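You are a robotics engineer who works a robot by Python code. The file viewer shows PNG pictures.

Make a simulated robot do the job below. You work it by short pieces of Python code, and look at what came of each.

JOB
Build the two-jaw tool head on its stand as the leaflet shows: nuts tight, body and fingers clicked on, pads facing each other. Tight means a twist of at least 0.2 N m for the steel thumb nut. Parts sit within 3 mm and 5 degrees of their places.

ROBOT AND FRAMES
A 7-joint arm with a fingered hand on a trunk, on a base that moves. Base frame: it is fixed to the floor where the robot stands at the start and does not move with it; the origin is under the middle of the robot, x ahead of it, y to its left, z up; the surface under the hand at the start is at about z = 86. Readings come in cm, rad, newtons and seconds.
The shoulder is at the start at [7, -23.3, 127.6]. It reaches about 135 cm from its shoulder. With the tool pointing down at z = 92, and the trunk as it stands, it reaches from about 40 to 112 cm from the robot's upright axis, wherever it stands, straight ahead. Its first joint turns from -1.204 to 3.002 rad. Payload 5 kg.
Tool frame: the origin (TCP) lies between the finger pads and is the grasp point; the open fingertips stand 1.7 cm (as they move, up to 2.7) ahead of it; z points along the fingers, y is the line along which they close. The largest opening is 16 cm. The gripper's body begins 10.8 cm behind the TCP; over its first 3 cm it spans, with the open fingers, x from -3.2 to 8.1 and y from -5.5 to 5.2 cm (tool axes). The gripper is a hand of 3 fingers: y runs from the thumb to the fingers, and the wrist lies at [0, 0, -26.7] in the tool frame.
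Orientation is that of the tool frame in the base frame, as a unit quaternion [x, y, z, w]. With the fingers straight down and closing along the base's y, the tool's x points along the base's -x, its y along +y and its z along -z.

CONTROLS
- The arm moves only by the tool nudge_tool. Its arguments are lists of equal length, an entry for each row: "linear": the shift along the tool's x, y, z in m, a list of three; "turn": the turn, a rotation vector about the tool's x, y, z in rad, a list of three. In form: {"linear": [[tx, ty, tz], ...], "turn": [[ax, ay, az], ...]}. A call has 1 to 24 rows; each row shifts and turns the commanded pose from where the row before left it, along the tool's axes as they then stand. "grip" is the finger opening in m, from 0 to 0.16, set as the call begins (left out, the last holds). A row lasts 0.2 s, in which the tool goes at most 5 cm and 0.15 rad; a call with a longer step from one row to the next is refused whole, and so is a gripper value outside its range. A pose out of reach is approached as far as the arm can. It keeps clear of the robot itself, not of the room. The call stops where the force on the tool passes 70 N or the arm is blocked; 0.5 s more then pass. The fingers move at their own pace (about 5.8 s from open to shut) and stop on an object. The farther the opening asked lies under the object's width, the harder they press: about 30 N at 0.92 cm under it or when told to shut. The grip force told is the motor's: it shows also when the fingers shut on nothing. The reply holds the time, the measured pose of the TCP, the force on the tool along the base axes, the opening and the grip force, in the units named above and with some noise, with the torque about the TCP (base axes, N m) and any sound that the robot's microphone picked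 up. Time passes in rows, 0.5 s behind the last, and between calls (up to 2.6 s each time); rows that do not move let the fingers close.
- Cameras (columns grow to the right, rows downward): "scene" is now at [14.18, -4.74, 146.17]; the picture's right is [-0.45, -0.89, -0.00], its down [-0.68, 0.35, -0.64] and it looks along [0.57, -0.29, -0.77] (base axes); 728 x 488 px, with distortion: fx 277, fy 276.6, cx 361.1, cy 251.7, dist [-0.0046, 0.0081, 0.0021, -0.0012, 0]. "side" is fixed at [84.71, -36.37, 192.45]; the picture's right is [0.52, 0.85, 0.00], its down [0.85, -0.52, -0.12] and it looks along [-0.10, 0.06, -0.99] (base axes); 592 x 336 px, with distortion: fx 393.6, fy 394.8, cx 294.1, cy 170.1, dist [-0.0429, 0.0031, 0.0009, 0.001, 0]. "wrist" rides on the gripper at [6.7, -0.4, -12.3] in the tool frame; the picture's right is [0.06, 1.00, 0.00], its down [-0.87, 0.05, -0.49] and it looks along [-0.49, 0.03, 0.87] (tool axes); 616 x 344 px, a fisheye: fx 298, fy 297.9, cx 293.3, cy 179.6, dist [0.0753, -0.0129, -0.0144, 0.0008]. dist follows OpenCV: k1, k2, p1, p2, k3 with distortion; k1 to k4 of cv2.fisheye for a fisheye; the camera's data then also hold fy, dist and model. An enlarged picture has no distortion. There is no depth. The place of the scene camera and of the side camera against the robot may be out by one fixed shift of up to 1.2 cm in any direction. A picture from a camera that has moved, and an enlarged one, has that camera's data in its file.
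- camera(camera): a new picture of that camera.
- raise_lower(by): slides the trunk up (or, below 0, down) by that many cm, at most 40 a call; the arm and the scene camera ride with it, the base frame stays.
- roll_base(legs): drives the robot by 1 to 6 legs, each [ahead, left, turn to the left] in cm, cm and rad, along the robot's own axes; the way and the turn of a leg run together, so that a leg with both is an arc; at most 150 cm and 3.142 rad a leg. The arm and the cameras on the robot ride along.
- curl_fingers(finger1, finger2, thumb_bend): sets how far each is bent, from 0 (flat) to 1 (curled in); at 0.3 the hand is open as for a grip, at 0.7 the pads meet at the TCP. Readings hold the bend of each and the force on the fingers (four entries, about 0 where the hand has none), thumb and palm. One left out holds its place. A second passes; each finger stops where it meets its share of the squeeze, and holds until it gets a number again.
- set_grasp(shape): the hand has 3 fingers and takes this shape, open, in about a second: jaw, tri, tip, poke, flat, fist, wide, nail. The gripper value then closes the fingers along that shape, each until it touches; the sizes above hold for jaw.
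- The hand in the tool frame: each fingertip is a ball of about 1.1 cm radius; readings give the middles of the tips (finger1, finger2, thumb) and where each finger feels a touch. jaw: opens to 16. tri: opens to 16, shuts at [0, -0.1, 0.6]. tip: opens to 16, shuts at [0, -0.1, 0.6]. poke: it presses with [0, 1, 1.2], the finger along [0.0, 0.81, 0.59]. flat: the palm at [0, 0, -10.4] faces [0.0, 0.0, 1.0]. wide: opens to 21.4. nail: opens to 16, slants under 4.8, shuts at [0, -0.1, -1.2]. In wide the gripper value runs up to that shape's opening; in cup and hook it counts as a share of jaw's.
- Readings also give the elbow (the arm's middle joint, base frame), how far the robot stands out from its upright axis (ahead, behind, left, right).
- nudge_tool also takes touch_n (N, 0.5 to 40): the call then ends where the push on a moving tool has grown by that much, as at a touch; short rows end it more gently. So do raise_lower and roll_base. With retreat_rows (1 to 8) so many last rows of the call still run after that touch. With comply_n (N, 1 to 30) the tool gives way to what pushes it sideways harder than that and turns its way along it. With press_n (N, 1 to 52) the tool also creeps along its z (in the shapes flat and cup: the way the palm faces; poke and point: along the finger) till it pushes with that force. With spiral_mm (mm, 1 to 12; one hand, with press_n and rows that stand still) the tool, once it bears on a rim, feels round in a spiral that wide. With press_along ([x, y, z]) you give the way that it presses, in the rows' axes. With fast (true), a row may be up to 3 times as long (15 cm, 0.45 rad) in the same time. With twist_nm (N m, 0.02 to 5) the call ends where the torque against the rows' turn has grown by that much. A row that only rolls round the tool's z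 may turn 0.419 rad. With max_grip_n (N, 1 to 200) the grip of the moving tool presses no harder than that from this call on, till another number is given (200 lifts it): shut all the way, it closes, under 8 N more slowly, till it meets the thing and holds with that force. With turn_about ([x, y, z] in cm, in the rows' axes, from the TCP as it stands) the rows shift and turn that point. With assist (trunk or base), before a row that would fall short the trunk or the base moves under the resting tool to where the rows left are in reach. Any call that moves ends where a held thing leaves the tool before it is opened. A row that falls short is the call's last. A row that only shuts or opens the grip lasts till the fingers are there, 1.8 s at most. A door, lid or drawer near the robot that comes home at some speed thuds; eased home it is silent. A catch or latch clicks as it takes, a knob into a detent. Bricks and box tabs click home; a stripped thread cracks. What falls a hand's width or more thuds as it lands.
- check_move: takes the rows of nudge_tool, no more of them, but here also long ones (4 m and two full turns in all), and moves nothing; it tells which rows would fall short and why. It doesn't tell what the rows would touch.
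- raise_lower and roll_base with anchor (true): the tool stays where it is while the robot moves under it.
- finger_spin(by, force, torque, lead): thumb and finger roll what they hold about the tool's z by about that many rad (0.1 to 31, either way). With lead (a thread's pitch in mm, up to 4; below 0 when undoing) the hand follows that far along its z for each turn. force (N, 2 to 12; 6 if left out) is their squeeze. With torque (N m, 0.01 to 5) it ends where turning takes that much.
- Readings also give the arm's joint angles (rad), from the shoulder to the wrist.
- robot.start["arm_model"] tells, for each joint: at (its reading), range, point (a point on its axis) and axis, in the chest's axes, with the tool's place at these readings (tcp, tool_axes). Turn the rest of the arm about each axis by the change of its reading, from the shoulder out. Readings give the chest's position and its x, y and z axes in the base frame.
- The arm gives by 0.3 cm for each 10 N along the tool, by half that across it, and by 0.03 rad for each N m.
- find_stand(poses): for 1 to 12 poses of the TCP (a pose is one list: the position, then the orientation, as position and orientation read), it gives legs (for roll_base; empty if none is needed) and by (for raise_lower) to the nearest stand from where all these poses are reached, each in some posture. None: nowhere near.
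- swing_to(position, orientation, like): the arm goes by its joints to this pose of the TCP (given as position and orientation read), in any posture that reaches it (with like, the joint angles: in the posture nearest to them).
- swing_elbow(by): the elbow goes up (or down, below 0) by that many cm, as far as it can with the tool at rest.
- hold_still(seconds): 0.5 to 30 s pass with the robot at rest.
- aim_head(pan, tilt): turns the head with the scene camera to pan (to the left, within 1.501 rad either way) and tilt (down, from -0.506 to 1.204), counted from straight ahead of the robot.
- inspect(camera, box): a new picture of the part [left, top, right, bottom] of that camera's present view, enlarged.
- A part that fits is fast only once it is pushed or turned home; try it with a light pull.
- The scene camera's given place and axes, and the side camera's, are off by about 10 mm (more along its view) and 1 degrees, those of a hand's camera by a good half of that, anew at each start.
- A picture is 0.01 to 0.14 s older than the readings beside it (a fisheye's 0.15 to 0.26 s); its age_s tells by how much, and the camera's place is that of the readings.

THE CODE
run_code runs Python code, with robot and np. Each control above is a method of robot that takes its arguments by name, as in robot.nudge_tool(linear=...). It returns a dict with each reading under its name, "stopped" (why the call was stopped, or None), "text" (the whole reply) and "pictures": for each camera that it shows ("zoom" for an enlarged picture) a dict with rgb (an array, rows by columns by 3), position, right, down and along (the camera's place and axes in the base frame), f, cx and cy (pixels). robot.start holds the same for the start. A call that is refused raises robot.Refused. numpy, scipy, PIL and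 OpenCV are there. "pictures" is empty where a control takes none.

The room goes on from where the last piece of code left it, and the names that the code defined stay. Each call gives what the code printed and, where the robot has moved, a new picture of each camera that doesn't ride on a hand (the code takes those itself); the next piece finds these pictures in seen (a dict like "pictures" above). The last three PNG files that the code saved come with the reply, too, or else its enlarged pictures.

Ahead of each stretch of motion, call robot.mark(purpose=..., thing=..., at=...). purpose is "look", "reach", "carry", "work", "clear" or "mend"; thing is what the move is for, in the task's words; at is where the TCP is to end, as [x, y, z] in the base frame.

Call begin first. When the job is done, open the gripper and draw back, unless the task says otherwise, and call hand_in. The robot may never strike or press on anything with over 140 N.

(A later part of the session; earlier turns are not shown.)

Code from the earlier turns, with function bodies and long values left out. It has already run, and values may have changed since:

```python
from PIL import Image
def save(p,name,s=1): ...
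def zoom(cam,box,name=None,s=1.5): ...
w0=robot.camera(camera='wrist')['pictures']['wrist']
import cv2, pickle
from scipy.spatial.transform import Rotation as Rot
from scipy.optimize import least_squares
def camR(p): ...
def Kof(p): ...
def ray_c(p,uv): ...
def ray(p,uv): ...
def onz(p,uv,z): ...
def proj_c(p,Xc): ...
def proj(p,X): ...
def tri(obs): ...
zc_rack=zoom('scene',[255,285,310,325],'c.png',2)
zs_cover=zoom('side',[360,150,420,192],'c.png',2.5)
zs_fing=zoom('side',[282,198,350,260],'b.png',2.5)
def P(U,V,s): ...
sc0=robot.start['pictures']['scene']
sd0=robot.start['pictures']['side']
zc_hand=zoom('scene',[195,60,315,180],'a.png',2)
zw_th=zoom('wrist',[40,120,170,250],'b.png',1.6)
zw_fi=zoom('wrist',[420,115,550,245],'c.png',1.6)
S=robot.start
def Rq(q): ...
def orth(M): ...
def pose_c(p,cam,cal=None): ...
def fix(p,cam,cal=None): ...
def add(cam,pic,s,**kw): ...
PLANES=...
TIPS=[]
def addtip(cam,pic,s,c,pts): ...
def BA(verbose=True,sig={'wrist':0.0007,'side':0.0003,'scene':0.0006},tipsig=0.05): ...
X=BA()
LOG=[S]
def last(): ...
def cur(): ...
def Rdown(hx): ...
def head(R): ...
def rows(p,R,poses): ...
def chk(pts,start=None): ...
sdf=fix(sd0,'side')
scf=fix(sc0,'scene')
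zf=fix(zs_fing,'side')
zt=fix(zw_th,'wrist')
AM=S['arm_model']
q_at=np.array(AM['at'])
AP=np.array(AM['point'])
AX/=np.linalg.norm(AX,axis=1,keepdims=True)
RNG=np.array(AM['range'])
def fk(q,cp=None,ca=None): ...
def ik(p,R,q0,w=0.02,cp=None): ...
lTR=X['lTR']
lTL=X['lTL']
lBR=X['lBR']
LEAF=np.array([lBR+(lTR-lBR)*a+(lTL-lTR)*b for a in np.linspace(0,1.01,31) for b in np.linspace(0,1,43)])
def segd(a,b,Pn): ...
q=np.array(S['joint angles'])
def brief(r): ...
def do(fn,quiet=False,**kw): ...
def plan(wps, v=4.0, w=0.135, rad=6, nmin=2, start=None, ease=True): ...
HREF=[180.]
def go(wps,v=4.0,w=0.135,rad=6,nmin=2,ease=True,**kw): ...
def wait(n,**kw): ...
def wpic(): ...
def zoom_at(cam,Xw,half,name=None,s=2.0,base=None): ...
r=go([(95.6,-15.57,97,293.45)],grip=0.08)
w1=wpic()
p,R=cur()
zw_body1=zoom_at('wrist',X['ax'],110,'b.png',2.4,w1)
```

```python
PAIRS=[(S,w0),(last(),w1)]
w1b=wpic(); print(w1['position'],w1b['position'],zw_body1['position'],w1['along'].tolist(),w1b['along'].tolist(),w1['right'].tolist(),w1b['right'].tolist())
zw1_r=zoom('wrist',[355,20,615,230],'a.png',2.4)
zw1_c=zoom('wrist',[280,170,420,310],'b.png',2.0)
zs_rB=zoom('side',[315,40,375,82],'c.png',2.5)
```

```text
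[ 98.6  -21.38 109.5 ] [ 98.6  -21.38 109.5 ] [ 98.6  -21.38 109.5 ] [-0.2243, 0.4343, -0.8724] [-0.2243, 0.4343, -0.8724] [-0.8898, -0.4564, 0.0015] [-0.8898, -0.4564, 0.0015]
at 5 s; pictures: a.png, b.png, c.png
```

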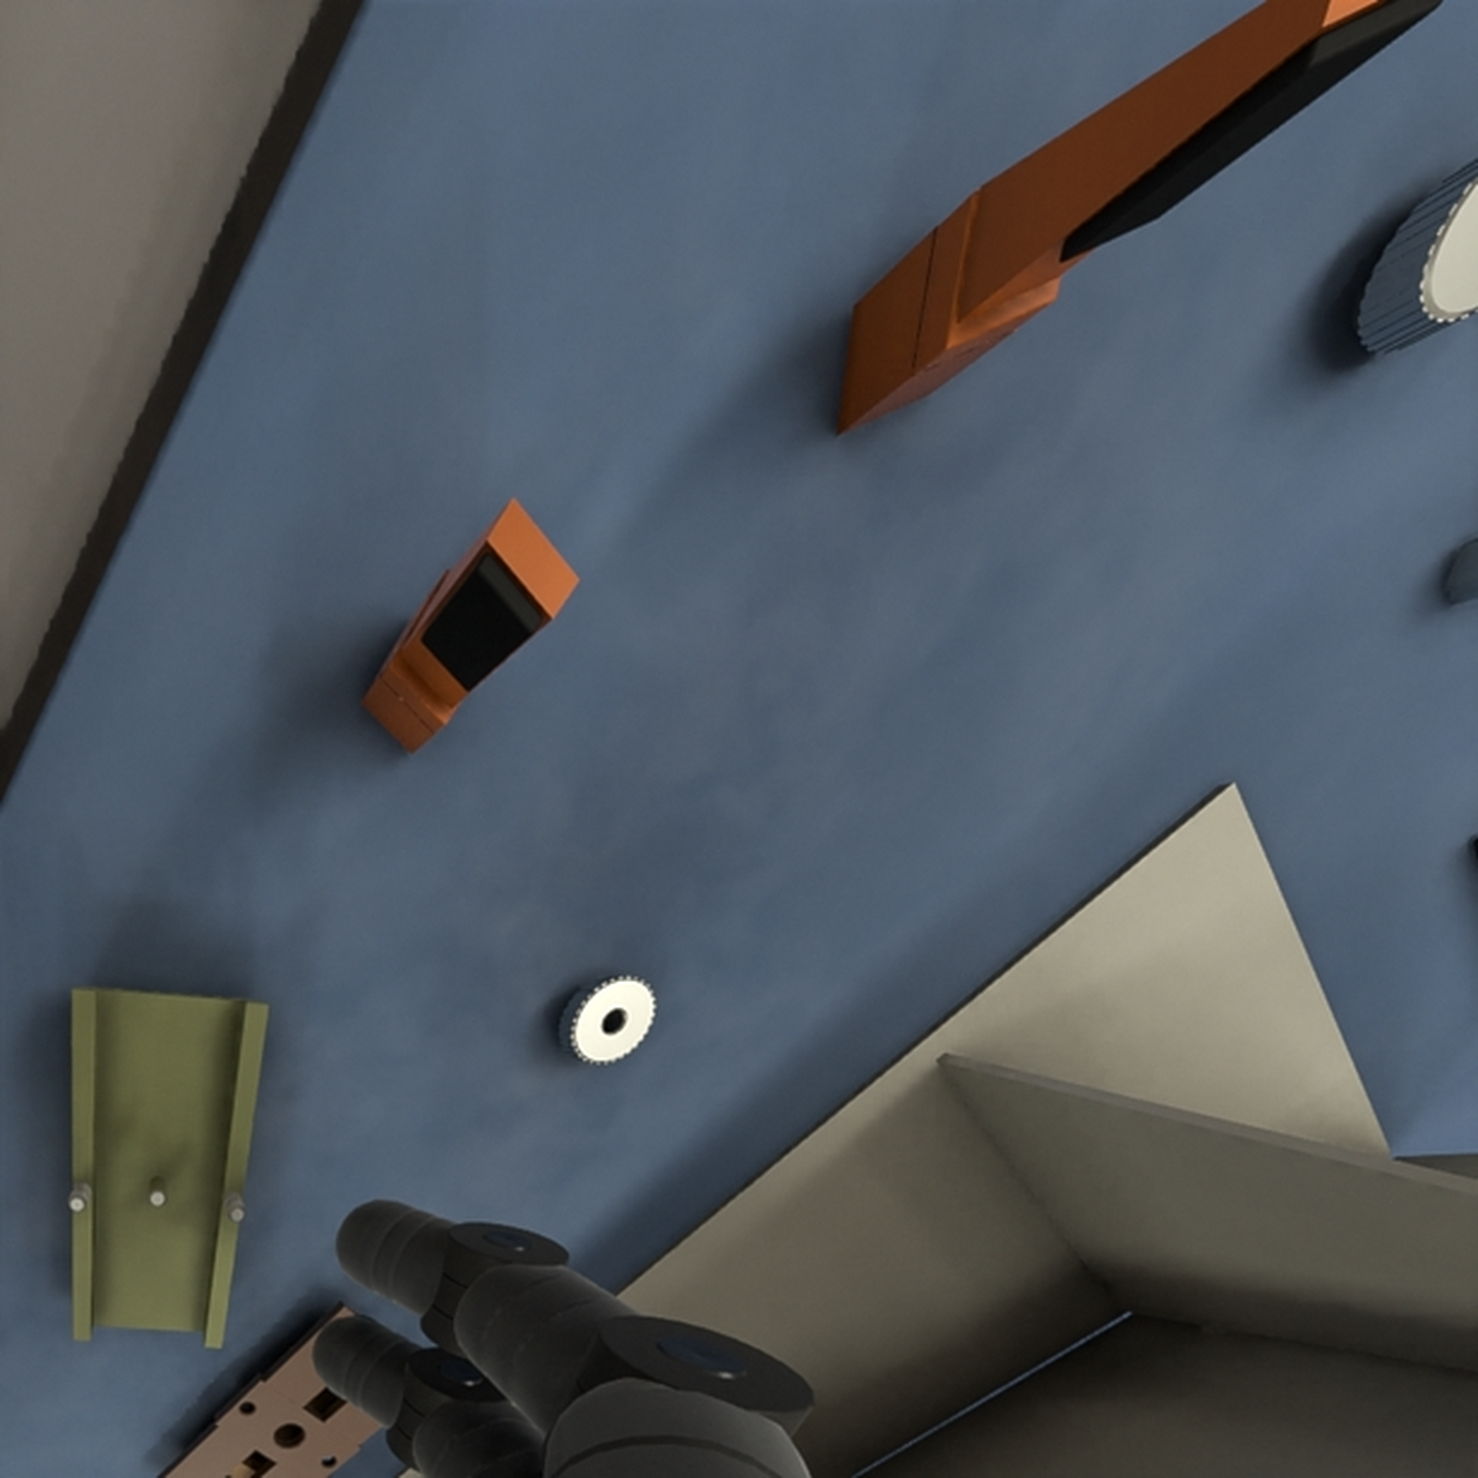

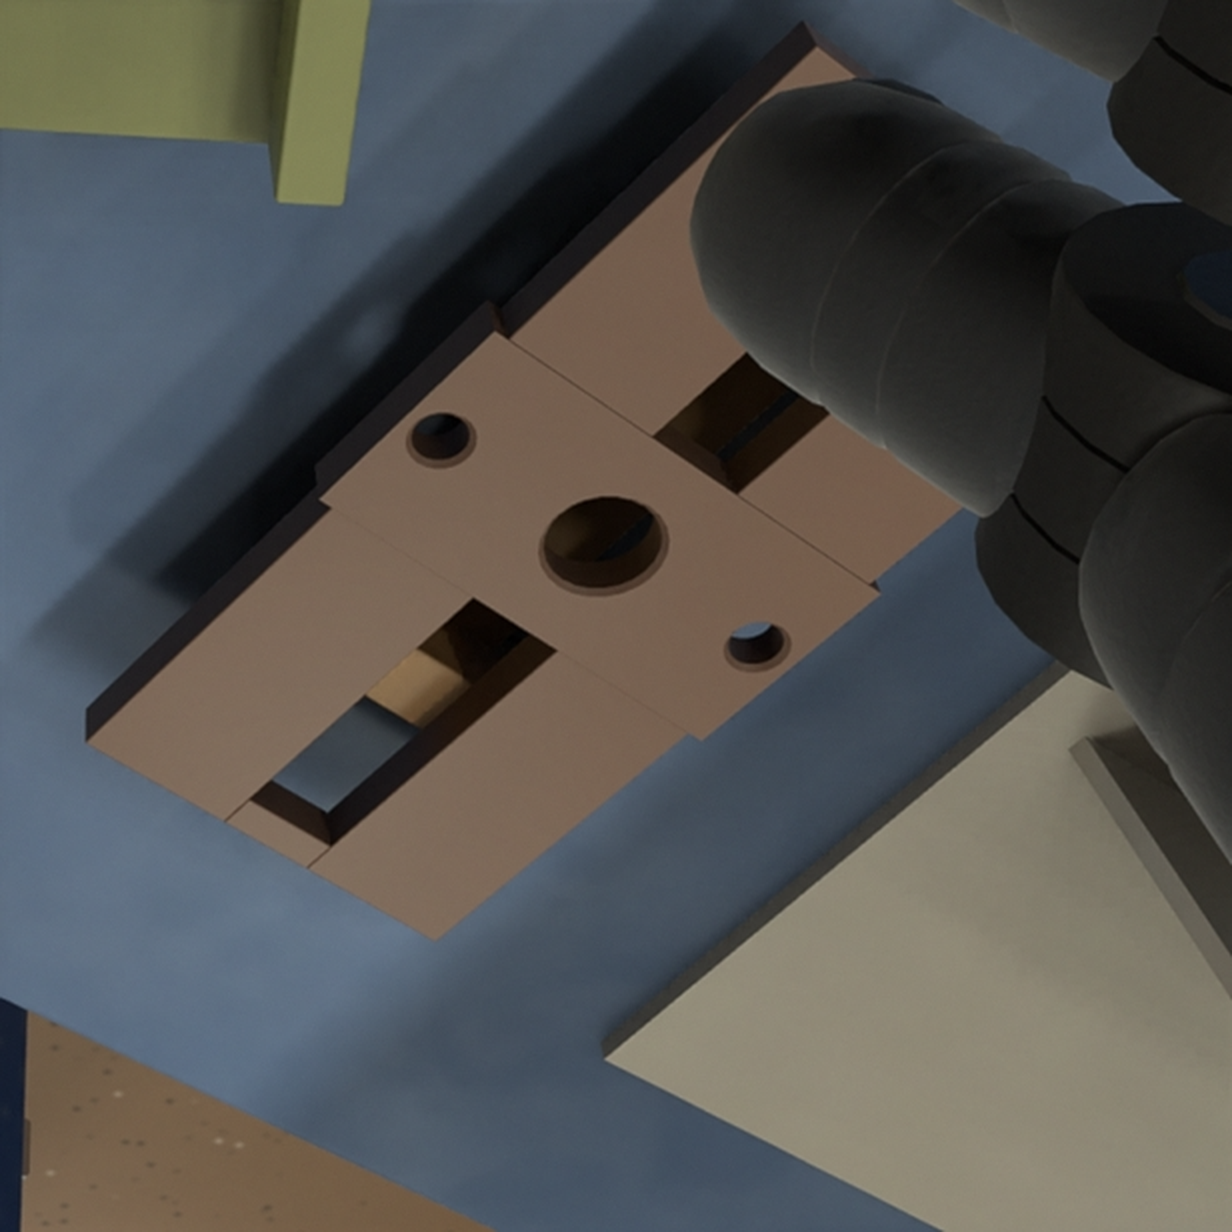

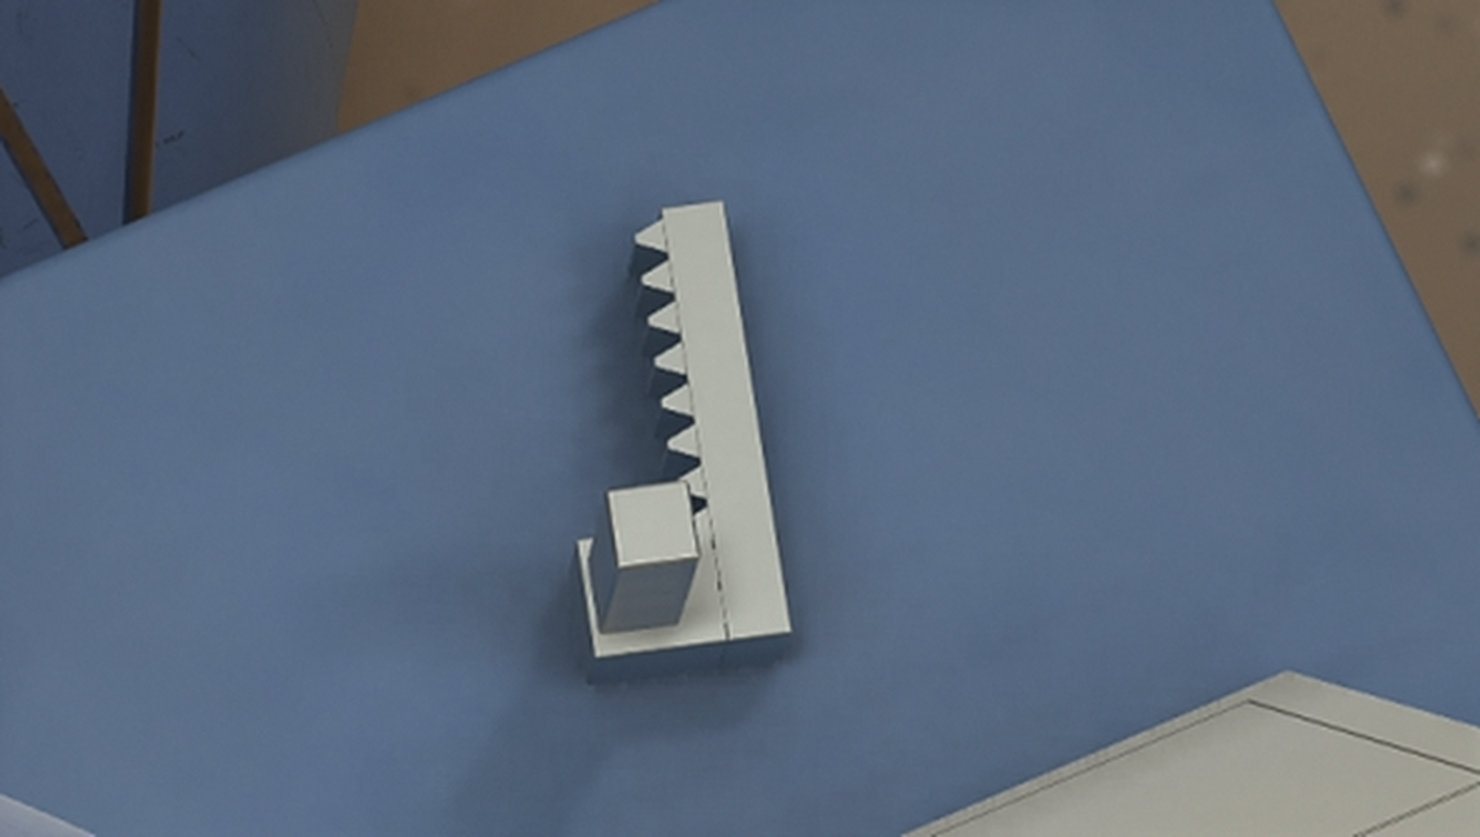

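```python
def mount():
    ts=[];Rs=[]
    for r,w in PAIRS:
        Rs.append(Rq(r['orientation']).T@camR(w))
    Rm=orth(np.mean(Rs,0))
    for r,w in PAIRS:
        R=orth(camR(w))@Rm.T; ts.append(R.T@(w['position']-np.array(r['position'])))
    return np.mean(ts,0),Rm,np.array(ts),np.array([Rot.from_matrix(orth(x)@Rm.T).as_rotvec() for x in Rs])
def toolpose(w):
    t,Rm,_,_=mount(); R=orth(camR(w))@Rm.T; return w['position']-R@t,R
print(mount())
add('wrist',zw_body1,2.4,studB=(504,807),ax=(735,792),studF=(963,838),bBR=(490,190),bBRi=(556,195),bFRi=(989,229),bFR=(1055,235),bBL=(494,1196),bBLi=(543,1199),bFLi=(871,1218),bFL=(920,1221))
add('wrist',zw1_r,2.4,nutB=(614,1021),foot=(1235,783),fB1=(514,498),fB2=(580,579),fB3=(552,618),fB4=(487,541),fBb2=(411,753),fBb3=(362,704),fAb2=(838,434))
add('side',zs_fing,2.5,fB1=(1092,759),fB2=(1051,670),fB3=(1078,657),fB4=(1120,745),fA1=(391,686),fA2=(486,707))
add('wrist',zw_th,1.6,fBb2=(880,443),fBb3=(885,499),fAb2=(477,240),fA1=(162,319),fA2=(245,375),nutB=(896,120))
add('wrist',zw1_c,2.0,h2=(441,439),h0=(604,546),h1=(757,646),c4=(818,47),c3=(86,740),c2=(434,941))
add('side',zs_rB,2.5,rB1=(791,632),rB2=(723,201),rB3=(662,209),rB4=(595,656),rB5=(577,540),rBp1=(698,557),rBp2=(619,567),rBp3=(607,491),rBp4=(686,481))
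add('scene',zc_rack,2,rB1=(566,262),rB2=(447,841),rB3=(541,839),rB4=(840,256),rB5=(814,403),rBp1=(656,156),rBp2=(771,152),rBp3=(753,246),rBp4=(639,249))
PLANES[-1]+=['rB1','rB2','rB3','rB4','rB5']
PLANES+=[['rAt','rBp1','rBp2','rBp3','rBp4'],['fB1','fB2','fB3','fB4','fA1','fA2'],['fBb2','fBb3','fAb2']]
TIPRAW=[]
def addtipT(cam,pic,s,w,ct,pts): TIPRAW.append((cam,pic,s,w,np.array(ct),pts))
def buildtips():
    TIPS.clear()
    for cam,pic,s,w,ct,pts in TIPRAW:
        p,R=toolpose(w); addtip(cam,pic,s,p+R@ct,pts)
f0=np.array([[1.5,9.07,0.66],[-1.5,9.07,0.66],[0,-9.17,0.51]])
addtipT('wrist',zw_th,1.6,w0,f0[2],[(665,224),(703,231),(740,246),(770,272),(791,300),(803,335),(802,372)])
addtipT('wrist',zw_fi,1.6,w0,f0[0],[(285,227),(252,230),(220,243),(190,264),(165,294),(154,325),(156,360)])
addtipT('wrist',zw_fi,1.6,w0,f0[1],[(175,502),(145,506),(115,518),(88,538),(68,565),(63,595),(66,625)])
addtipT('scene',zc_hand,2,w0,f0[2],[(1018,747),(1030,759),(1048,765),(1068,761),(1080,750)])
addtipT('side',zs_cover,2.5,w0,f0[2],[(40,325),(75,329),(110,326)])
f1=np.array([[1.5,5.015,0.58],[-1.5,5.015,0.58],[0,-5.15,0.53]])
addtipT('wrist',zw_body1,2.4,w1,f1[2],[(110,888),(150,893),(188,913),(220,942),(242,980),(254,1030),(249,1075),(229,1110)])
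addtipT('wrist',zw_body1,2.4,w1,f1[0],[(1375,794),(1335,803),(1297,825),(1268,857),(1250,895),(1246,930),(1257,970),(1283,1008)])
addtipT('wrist',zw1_c,2.0,w1,f1[1],[(825,82),(780,93),(742,120),(712,160),(692,215),(695,265),(718,318)])
buildtips()
X=BA()
for n in X: print(n,X[n])
print(toolpose(w1))
```

```text
(array([  6.516,  -0.444, -12.202]), array([[ 0.062, -0.87 , -0.49 ],
       [ 0.998,  0.054,  0.032],
       [-0.002, -0.491,  0.871]]), array([[  6.452,  -0.419, -12.179],
       [  6.581,  -0.469, -12.225]]), array([[-0.   , -0.002,  0.   ],
       [ 0.   ,  0.002, -0.   ]]))
wrist [ 0.014 -0.051 -0.273] [-0.261  0.083 -0.132] +- [0.019 0.026 0.052] [0.059 0.033 0.068]
side [-0.638 -1.224 -0.683] [ 0.357 -0.175  0.243] +- [0.238 0.155 0.148] [0.089 0.129 0.071]
scene [ 1.326 -0.058 -0.63 ] [ 0.676 -1.191 -0.871] +- [0.178 0.256 0.141] [0.174 0.127 0.109]
rad 1.0878822575217175 tips rms 0.03636003903834353 obs rms 0.016576502164873014
[('fB2', 'side', np.float64(0.051)), ('c2', 'wrist', np.float64(0.047)), ('c2', 'wrist', np.float64(0.043)), ('pin', 'scene', np.float64(0.042)), ('lTR', 'scene', np.float64(0.039)), ('bBRi', 'wrist', np.float64(0.038)), ('c3', 'side', np.float64(0.037)), ('lTL', 'scene', np.float64(0.036))]
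ax [ 95.726 -15.569  90.06 ]
bBL [95.976 -8.989 89.661]
bBLi [95.381 -9.244 89.662]
bBR [100.712 -19.898  89.661]
bBRi [100.113 -20.159  89.662]
bFL [ 90.728 -11.255  89.663]
bFLi [ 91.326 -10.998  89.662]
bFR [ 95.454 -22.161  89.661]
bFRi [ 96.068 -21.903  89.66 ]
boss [ 58.17  -49.108  90.444]
c1 [ 81.204 -13.408  88.351]
c2 [83.447 -1.339 88.354]
c3 [89.086 -2.396 88.351]
c4 [ 86.82  -14.482  88.351]
fA1 [ 88.558 -41.049  93.296]
fA2 [ 89.818 -39.756  93.297]
fAb2 [ 89.302 -39.037  86.352]
fB1 [ 96.471 -30.757  93.299]
fB2 [ 94.709 -30.569  93.301]
fB3 [ 94.792 -29.972  93.298]
fB4 [ 96.54  -30.158  93.297]
fBb2 [ 94.765 -29.654  86.353]
fBb3 [ 96.639 -29.85   86.352]
foot [ 73.046 -40.095  86.545]
h0 [85.13  -7.905 88.352]
h1 [82.648 -7.444 88.353]
h2 [87.624 -8.373 88.351]
lBR [ 54.053 -37.449  86.723]
lTL [ 74.495   1.811 112.609]
lTR [ 68.554 -39.427 112.191]
nutA [ 80.126 -46.319  87.629]
nutB [ 84.908 -26.979  87.628]
p1 [ 53.806 -41.507  86.995]
p2 [ 51.873 -55.207  86.995]
p3 [ 62.548 -56.724  86.995]
p4 [ 64.501 -43.021  86.994]
pin [ 57.869 -51.283  90.252]
pinion [ 44.426 -42.104  88.427]
rA1 [ 69.165 -50.449  87.298]
rA2 [ 73.245 -45.37   87.298]
rA3 [ 72.547 -44.821  87.298]
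rAt [ 68.015 -48.437  89.771]
rB1 [55.73  -2.042 87.297]
rB2 [49.786  0.61  87.298]
rB3 [49.422 -0.206 87.298]
rB4 [54.565 -4.61  87.298]
rB5 [52.977 -3.902 87.298]
rBp1 [54.777 -3.34  89.771]
rBp2 [54.322 -4.369 89.771]
rBp3 [53.309 -3.918 89.772]
rBp4 [53.765 -2.897 89.772]
s1 [ 54.495 -42.46   87.224]
s2 [ 52.842 -54.489  87.224]
s3 [ 61.863 -55.758  87.224]
s4 [ 63.539 -43.744  87.224]
studB [ 98.061 -14.572  91.114]
studF [ 93.395 -16.579  91.115]
(array([ 95.599, -15.609,  97.284]), array([[ 0.4  , -0.917,  0.001],
       [-0.917, -0.4  , -0.002],
       [ 0.002, -0.   , -1.   ]]))
at 5 s; pictures: none, as the robot has not moved
```

```python
WL=[w1]
def cur(): return toolpose(WL[-1])
def do(fn,quiet=False,**kw):
    r=getattr(robot,fn)(**kw); LOG.append(r)
    w=wpic(); WL.append(w); PAIRS.append((r,w))
    if not quiet:
        brief(r); p,R=cur(); print('   cam-pose',p,'head %.2f'%(head(R)%360),'tilt',np.degrees(R[:2,2]).round(2))
    return r
def tcp_for(c,h,off=(0,-0.065,0)):
    q=np.array(c,float)-Rdown(h)@np.array(off); return (*q,h)
tg=tcp_for((95.725,-15.575,88.7),293.45); print(tg)
r=go([tg],v=2.0,grip=0.07)
```

```text
(np.float64(95.66536849954176), np.float64(-15.600866661034994), np.float64(88.7), 293.45)
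t 6.3 pos [95.62, -15.55, 88.57] head 293.57 tilt [-0.16 -0.03] F [0.0, 0.0, -0.2] T [-0.01, 0.0, -0.02] gap 6.96 gf 0.0 stopped None
   ff [0.1, 0.0, 0.1, 0.1, 0.0, 0.0] tips [[1.54, 4.46, 0.6], [-1.51, 4.54, 0.62], [-0.01, -4.71, 0.52]] q [1.833, 0.3, -2.206, 1.216, -1.126, 0.417, -1.052]
    {"joints allow a turn about the tool's z of": [4.189, -2.094]}
   cam-pose [ 95.766 -15.652  88.624] head 293.59 tilt [-0.07  0.06]
at 6 s; pictures: scene, side
```

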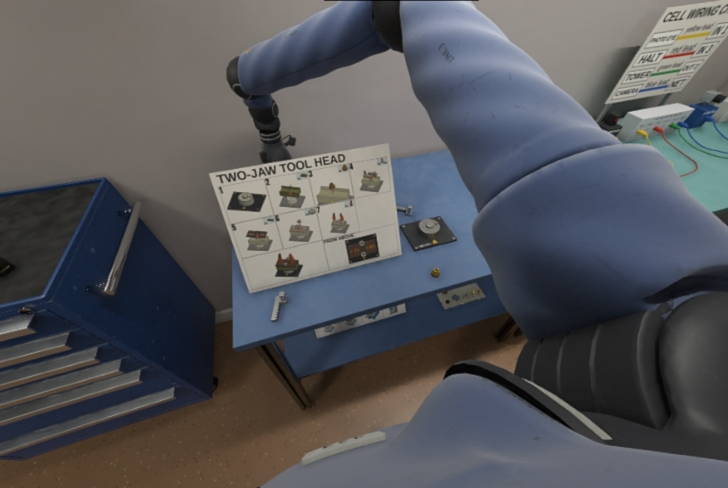

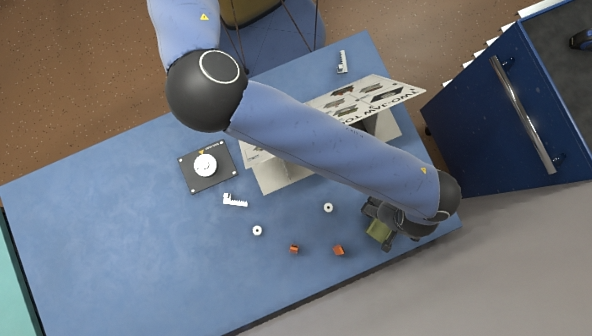

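```python
def overlay(pic,cam,pts,name,s=2.4,lines=None):
    im=cv2.resize(pic['rgb'].astype('uint8'),None,fx=s,fy=s,interpolation=cv2.INTER_CUBIC); f=fix(pic,cam)
    for n,x in pts.items():
        u,v=(proj(f,x)[0]+0.5)*s-0.5
        if abs(u)<5000 and abs(v)<5000: cv2.drawMarker(im,(int(round(u)),int(round(v))),(255,0,0),cv2.MARKER_CROSS,14,1)
    for l in (lines or []):
        uv=(proj(f,l)+0.5)*s-0.5; cv2.polylines(im,[np.round(uv*16).astype('int32')],False,(0,255,0),1,cv2.LINE_AA,4)
    Image.fromarray(im).save(name)
w2=WL[-1]
zw_body2=zoom('wrist',[140,15,460,335])
overlay(zw_body2,'wrist',{n:X[n] for n in X if n[0]=='b' and n!='boss' or n in('ax','studF','studB')},'a.png')
print(mount())
```

```text
(array([  6.598,  -0.479, -12.226]), array([[ 0.063, -0.869, -0.49 ],
       [ 0.998,  0.054,  0.031],
       [-0.   , -0.491,  0.871]]), array([[  6.457,  -0.407, -12.176],
       [  6.587,  -0.458, -12.223],
       [  6.749,  -0.572, -12.281]]), array([[-0.001, -0.002,  0.   ],
       [-0.001,  0.003,  0.   ],
       [ 0.002, -0.001, -0.   ]]))
at 6 s; pictures: a.png
```

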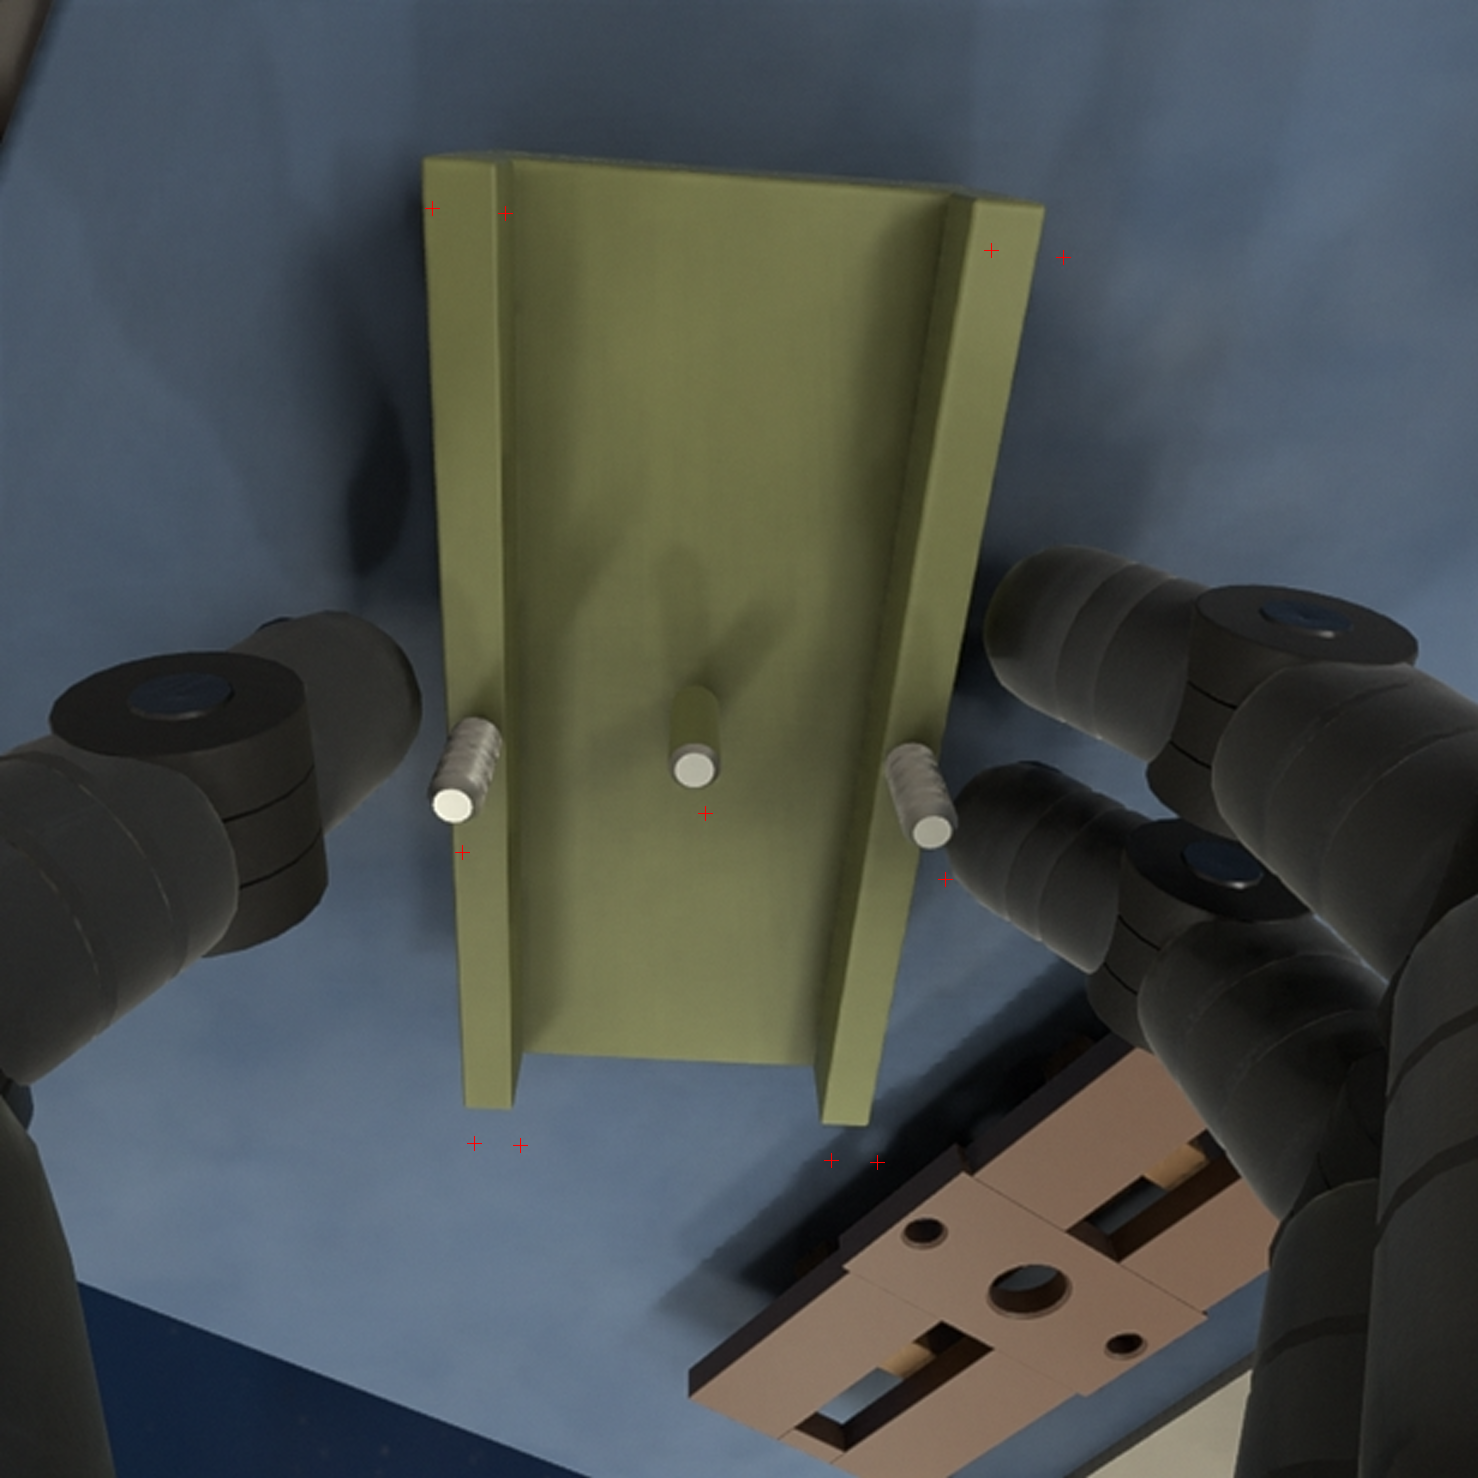

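```python
def pnp(pic,cam,s,pts,Xd=None):
    Xd=X if Xd is None else Xd
    o,R=pose_c(pic,cam); D=np.array([ray_c(pic,P(*uv,s))[0] for uv in pts.values()]); W=np.array([Xd[n] for n in pts])
    def f(x):
        v=(W-o-x[:3])@(Rot.from_rotvec(x[3:]).as_matrix()@R); return np.cross(v/np.linalg.norm(v,axis=1,keepdims=True),D).ravel()/0.001
    r=least_squares(f,np.zeros(6),x_scale='jac'); sd=np.sqrt(np.diag(np.linalg.inv(r.jac.T@r.jac)))
    print('dpos',r.x[:3],'drot',np.degrees(r.x[3:]),'rms',r.fun.std(),'sd',sd[:3],np.degrees(sd[3:])); return r.x
o2=dict(studB=(452,805),ax=(694,770),studF=(932,832),bBR=(423,160),bBRi=(496,165),bFRi=(974,201),bFR=(1045,207),bBL=(467,1106),bBLi=(513,1108),bFLi=(822,1123),bFL=(868,1126),h2=(924,1233),h0=(1030,1291),h1=(1126,1346),c3=(689,1396))
pnp(zw_body2,'wrist',2.4,o2)
for w in (w0,w1,w2,zw_body2): print(w['position'].tolist(),w['right'].tolist(),w['down'].tolist(),w['along'].tolist(),w['age_s'])
for r in LOG:
    pts,Rf=fk(r['joint angles'],r['chest position'],r['chest axes']); print(r['position'],r['orientation'],'fk',pts[-1],pts[-1]-r['position'],np.degrees(Rf[:2,2]),head(Rf),r['chest position'],r['chest axes'],r['robot x, y, heading'])
print(zw_body2['f'],zw_body2['cx'],zw_body2['cy'])
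overlay(w2,'wrist',X,'a.png')
overlay(w1,'wrist',X,'b.png')
zoom('side',[350,190,430,250],'c.png',2.5);
```

```text
dpos [-0.268  0.305  0.356] drot [-0.145  0.042 -0.011] rms 0.4690564109120792 sd [0.023 0.022 0.018] [0.104 0.108 0.033]
[73.09, -9.82, 123.17] [-0.0623, 0.9981, 0.0018] [0.8706, 0.0535, 0.4892] [0.4881, 0.0321, -0.8722] 0.212
[98.6, -21.38, 109.5] [-0.8898, -0.4564, 0.0015] [-0.3976, 0.7765, 0.4887] [-0.2243, 0.4343, -0.8724] 0.216
[98.86, -21.52, 100.84] [-0.8896, -0.4566, 0.0011] [-0.397, 0.7745, 0.4924] [-0.2257, 0.4376, -0.8704] 0.199
[98.86, -21.52, 100.84] [-0.8896, -0.4566, 0.0011] [-0.397, 0.7745, 0.4924] [-0.2257, 0.4376, -0.8704] 0.199
[79.52, -9.4, 110.98] [0.0, 1.0, 0.0, -0.002] fk [ 79.001  -9.166 111.51 ] [-0.519  0.234  0.53 ] [ 0.205 -0.248] 179.86566022113067 [0.62, -0.3, 127.68] [[1.0, 0.0, -0.005], [0.0, 1.0, 0.003], [0.005, -0.003, 1.0]] [-0.19, 0.05, 0.0]
[95.55, -15.56, 97.26] [0.837, -0.548, 0.0, 0.0] fk [ 95.045 -15.33   97.853] [-0.505  0.23   0.593] [ 0.37  -0.318] -66.51753053437317 [0.66, -0.44, 127.6] [[1.0, 0.0, -0.0057], [0.0, 1.0, 0.0028], [0.0057, -0.0028, 1.0]] [-0.19, 0.05, 0.0]
[95.62, -15.55, 88.57] [0.837, -0.548, -0.001, 0.001] fk [ 95.069 -15.317  89.155] [-0.551  0.233  0.585] [ 0.153 -0.253] -66.38992741516078 [0.68, -0.44, 127.61] [[1.0, 0.0, -0.0058], [0.0, 1.0, 0.0028], [0.0058, -0.0028, 1.0]] [-0.19, 0.05, 0.0]
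478.4 292.4 318.5
at 6 s; pictures: a.png, b.png, c.png
```

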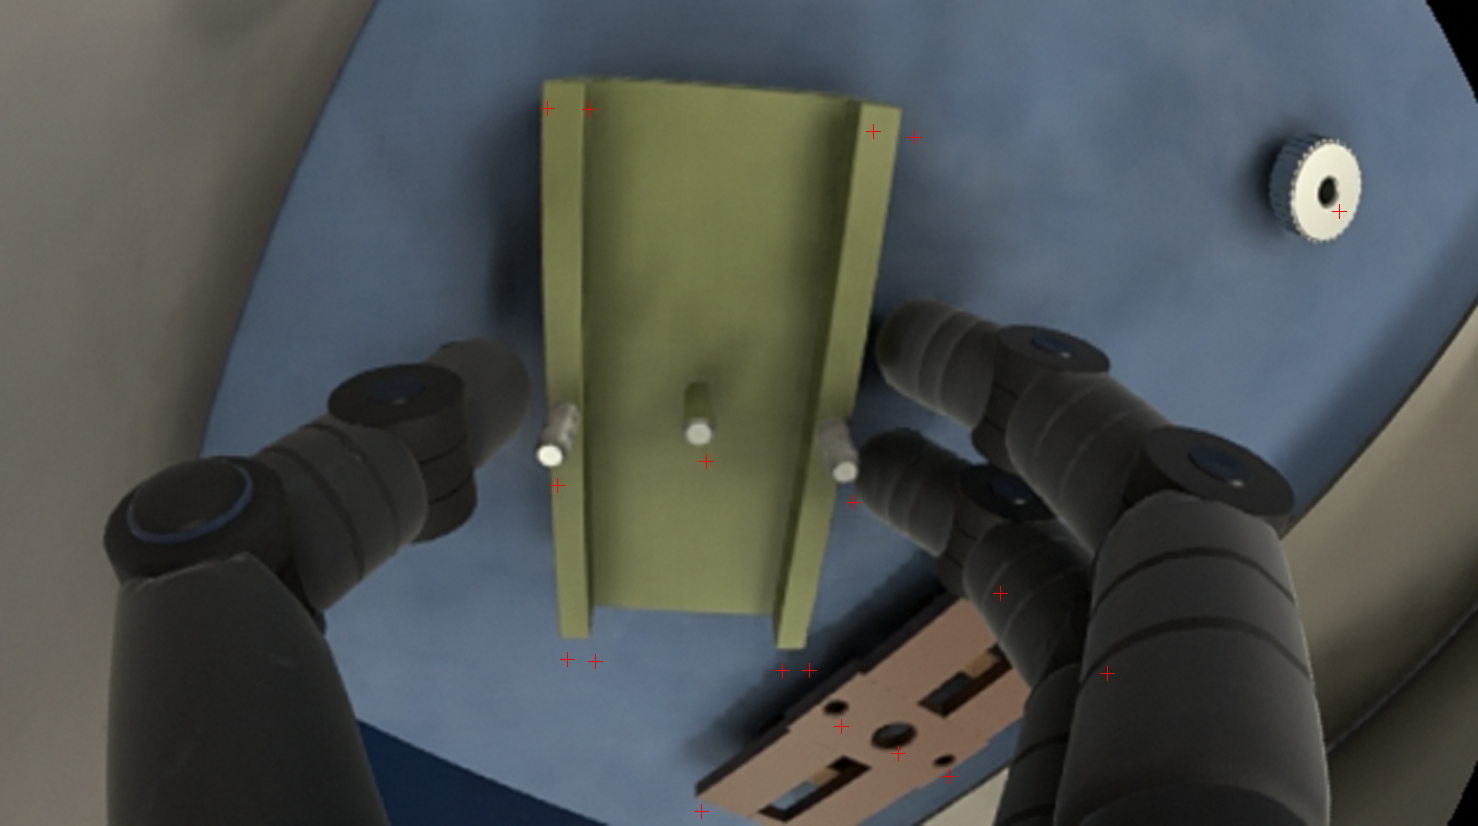

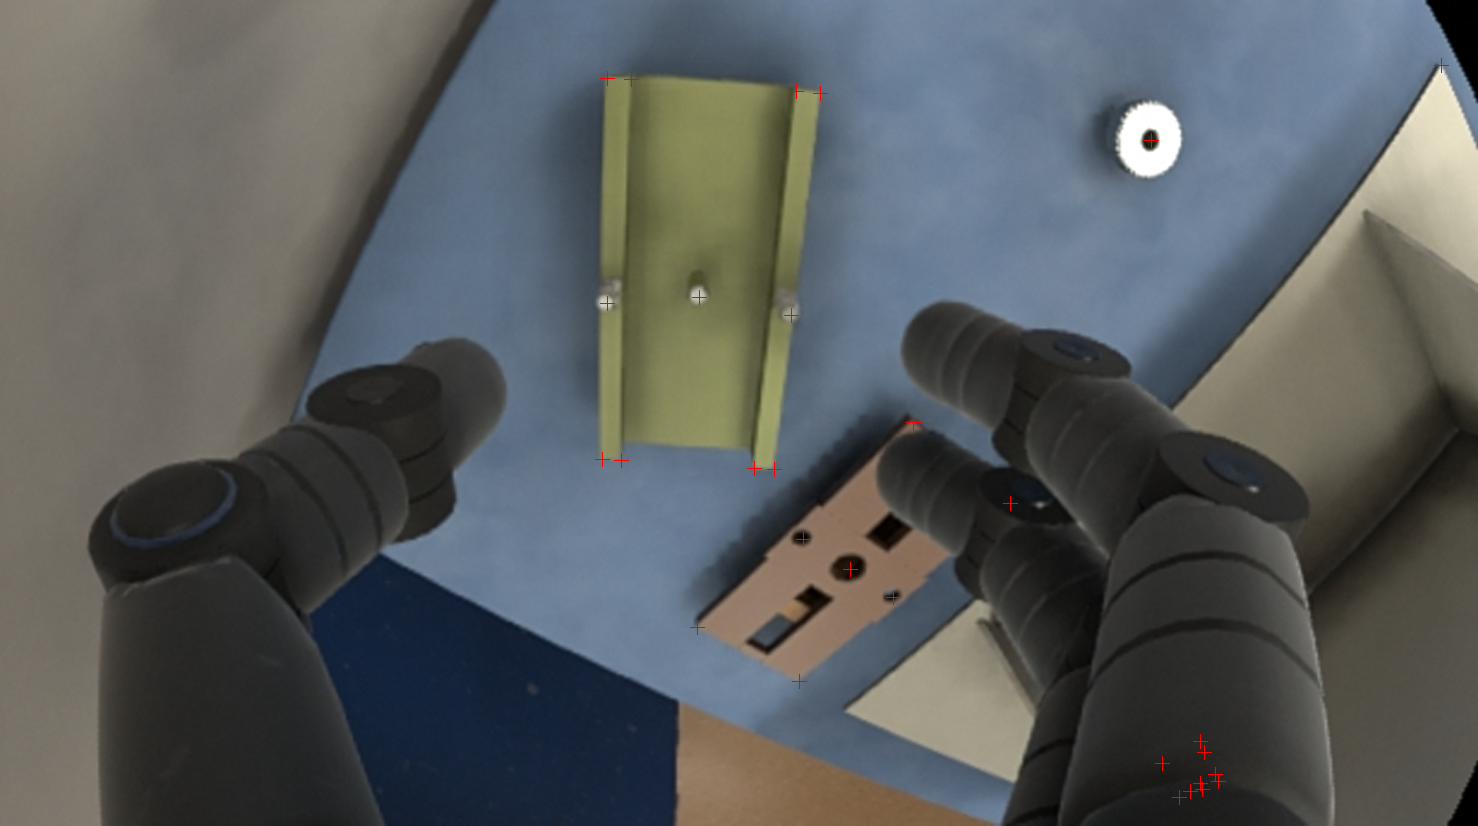

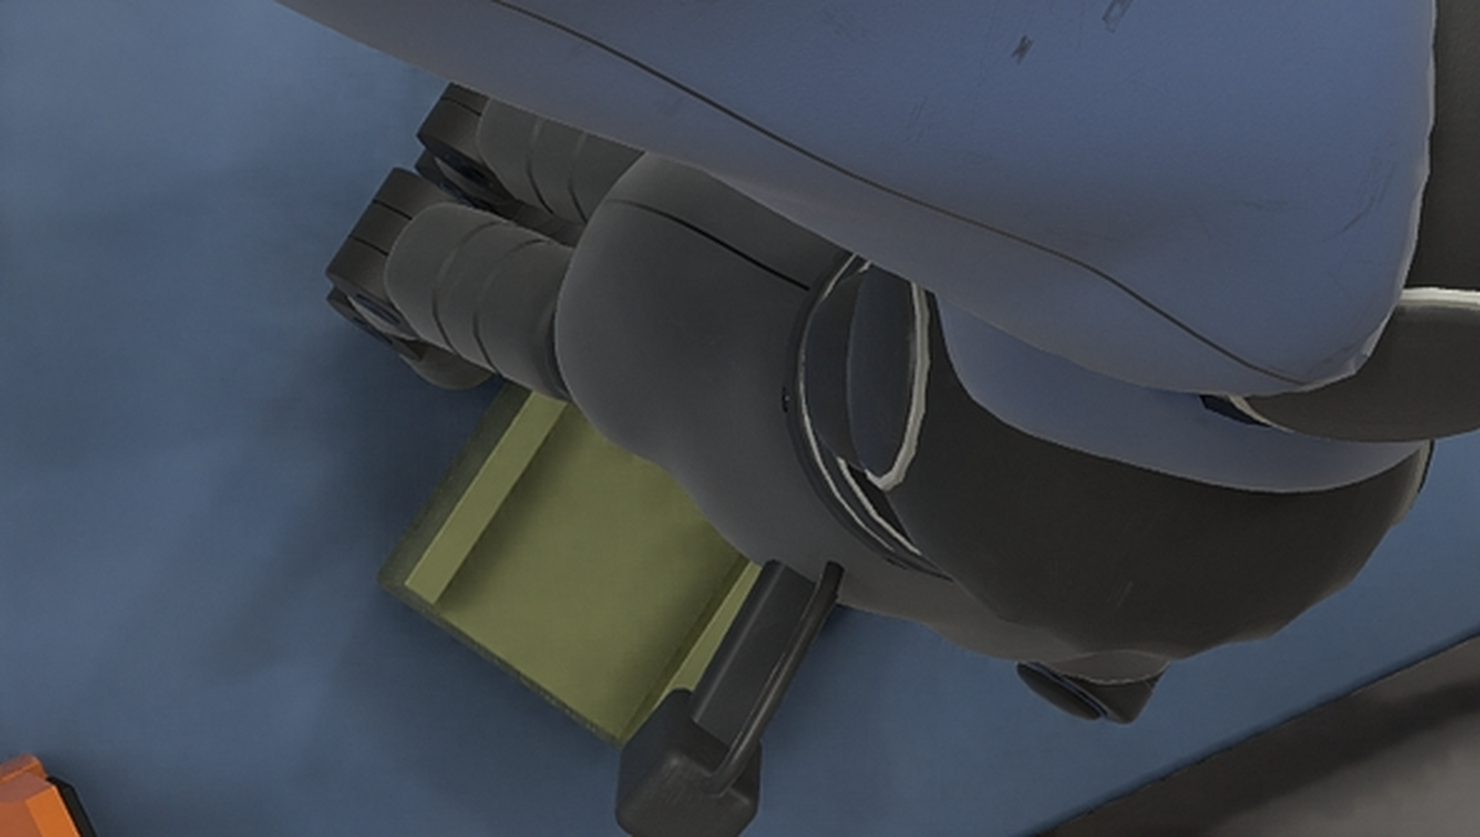

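```python
r=wait(4,grip=0.0,max_grip_n=30)
print(r['text'])
w3=WL[-1]; print(w3['position'],w3['along'].tolist())
zw_body3=zoom('wrist',[140,15,460,335])
overlay(zw_body3,'wrist',X,'a.png')
print(mount())
```

```text
t 8.1 pos [95.63, -15.54, 88.54] head 293.67 tilt [-0.25  0.03] F [-0.1, 0.1, -0.3] T [-0.04, 0.07, 0.0] gap 5.23 gf 30.2 stopped None
   ff [14.4, 14.0, 0.0, 0.0, 29.8, 0.1] tips [[1.54, 3.69, 0.58], [-1.57, 3.75, 0.57], [0.02, -3.69, 0.44]] q [1.833, 0.3, -2.206, 1.215, -1.126, 0.417, -1.052]
    {'mean force': [0.55, 0.28, 0.06], 'touch': [[1.49, 2.91, 0.58], [-1.47, 2.88, 0.58], [0.01, -2.91, 0.48]], "joints allow a turn about the tool's z of": [4.189, -2.094]}
   cam-pose [ 95.741 -15.622  88.581] head 293.61 tilt [-0.18  0.03]
time: 8.1
position: [95.63, -15.54, 88.54]
orientation: [0.837, -0.547, -0.002, 0.001]
wrist_force: [-0.1, 0.1, -0.3]
mean force: [0.55, 0.28, 0.06]
torque: [-0.04, 0.07, 0.0]
finger_gap: 5.23
gripper_force: 30.2
shape: jaw
bend: [0.57, 0.57, 0.57]
finger forces: [14.4, 14.0, 0.0, 0.0, 29.8, 0.1]
fingertips: [[1.54, 3.69, 0.58], [-1.57, 3.75, 0.57], [0.02, -3.69, 0.44]]
touch: [[1.49, 2.91, 0.58], [-1.47, 2.88, 0.58], [0.01, -2.91, 0.48]]
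joint angles: [1.833, 0.3, -2.206, 1.215, -1.126, 0.417, -1.052]
elbow: [60.12, -36.98, 139.5]
joints allow a turn about the tool's z of: [4.189, -2.094]
trunk travel left (down, up): [-66.6, 27.4]
robot x, y, heading: [-0.19, 0.05, 0.0]
stands out: [104.1, 28.0, 28.0, 47.6]
chest position: [0.7, -0.44, 127.61]
chest axes: [[1.0, 0.0, -0.006], [0.0, 1.0, 0.0029], [0.006, -0.0029, 1.0]]
head pan, tilt: [-0.469, 0.867]
[ 98.89 -21.51 100.81] [-0.227, 0.4371, -0.8704]
(array([  6.636,  -0.495, -12.242]), array([[ 0.062, -0.87 , -0.49 ],
       [ 0.998,  0.054,  0.031],
       [-0.   , -0.491,  0.871]]), array([[  6.455,  -0.4  , -12.177],
       [  6.585,  -0.451, -12.224],
       [  6.747,  -0.565, -12.282],
       [  6.755,  -0.563, -12.283]]), array([[-0.002, -0.002, -0.   ],
       [-0.001,  0.002, -0.   ],
       [ 0.002, -0.001, -0.001],
       [ 0.001,  0.001,  0.001]]))
at 8 s; pictures: scene, side, a.png
```

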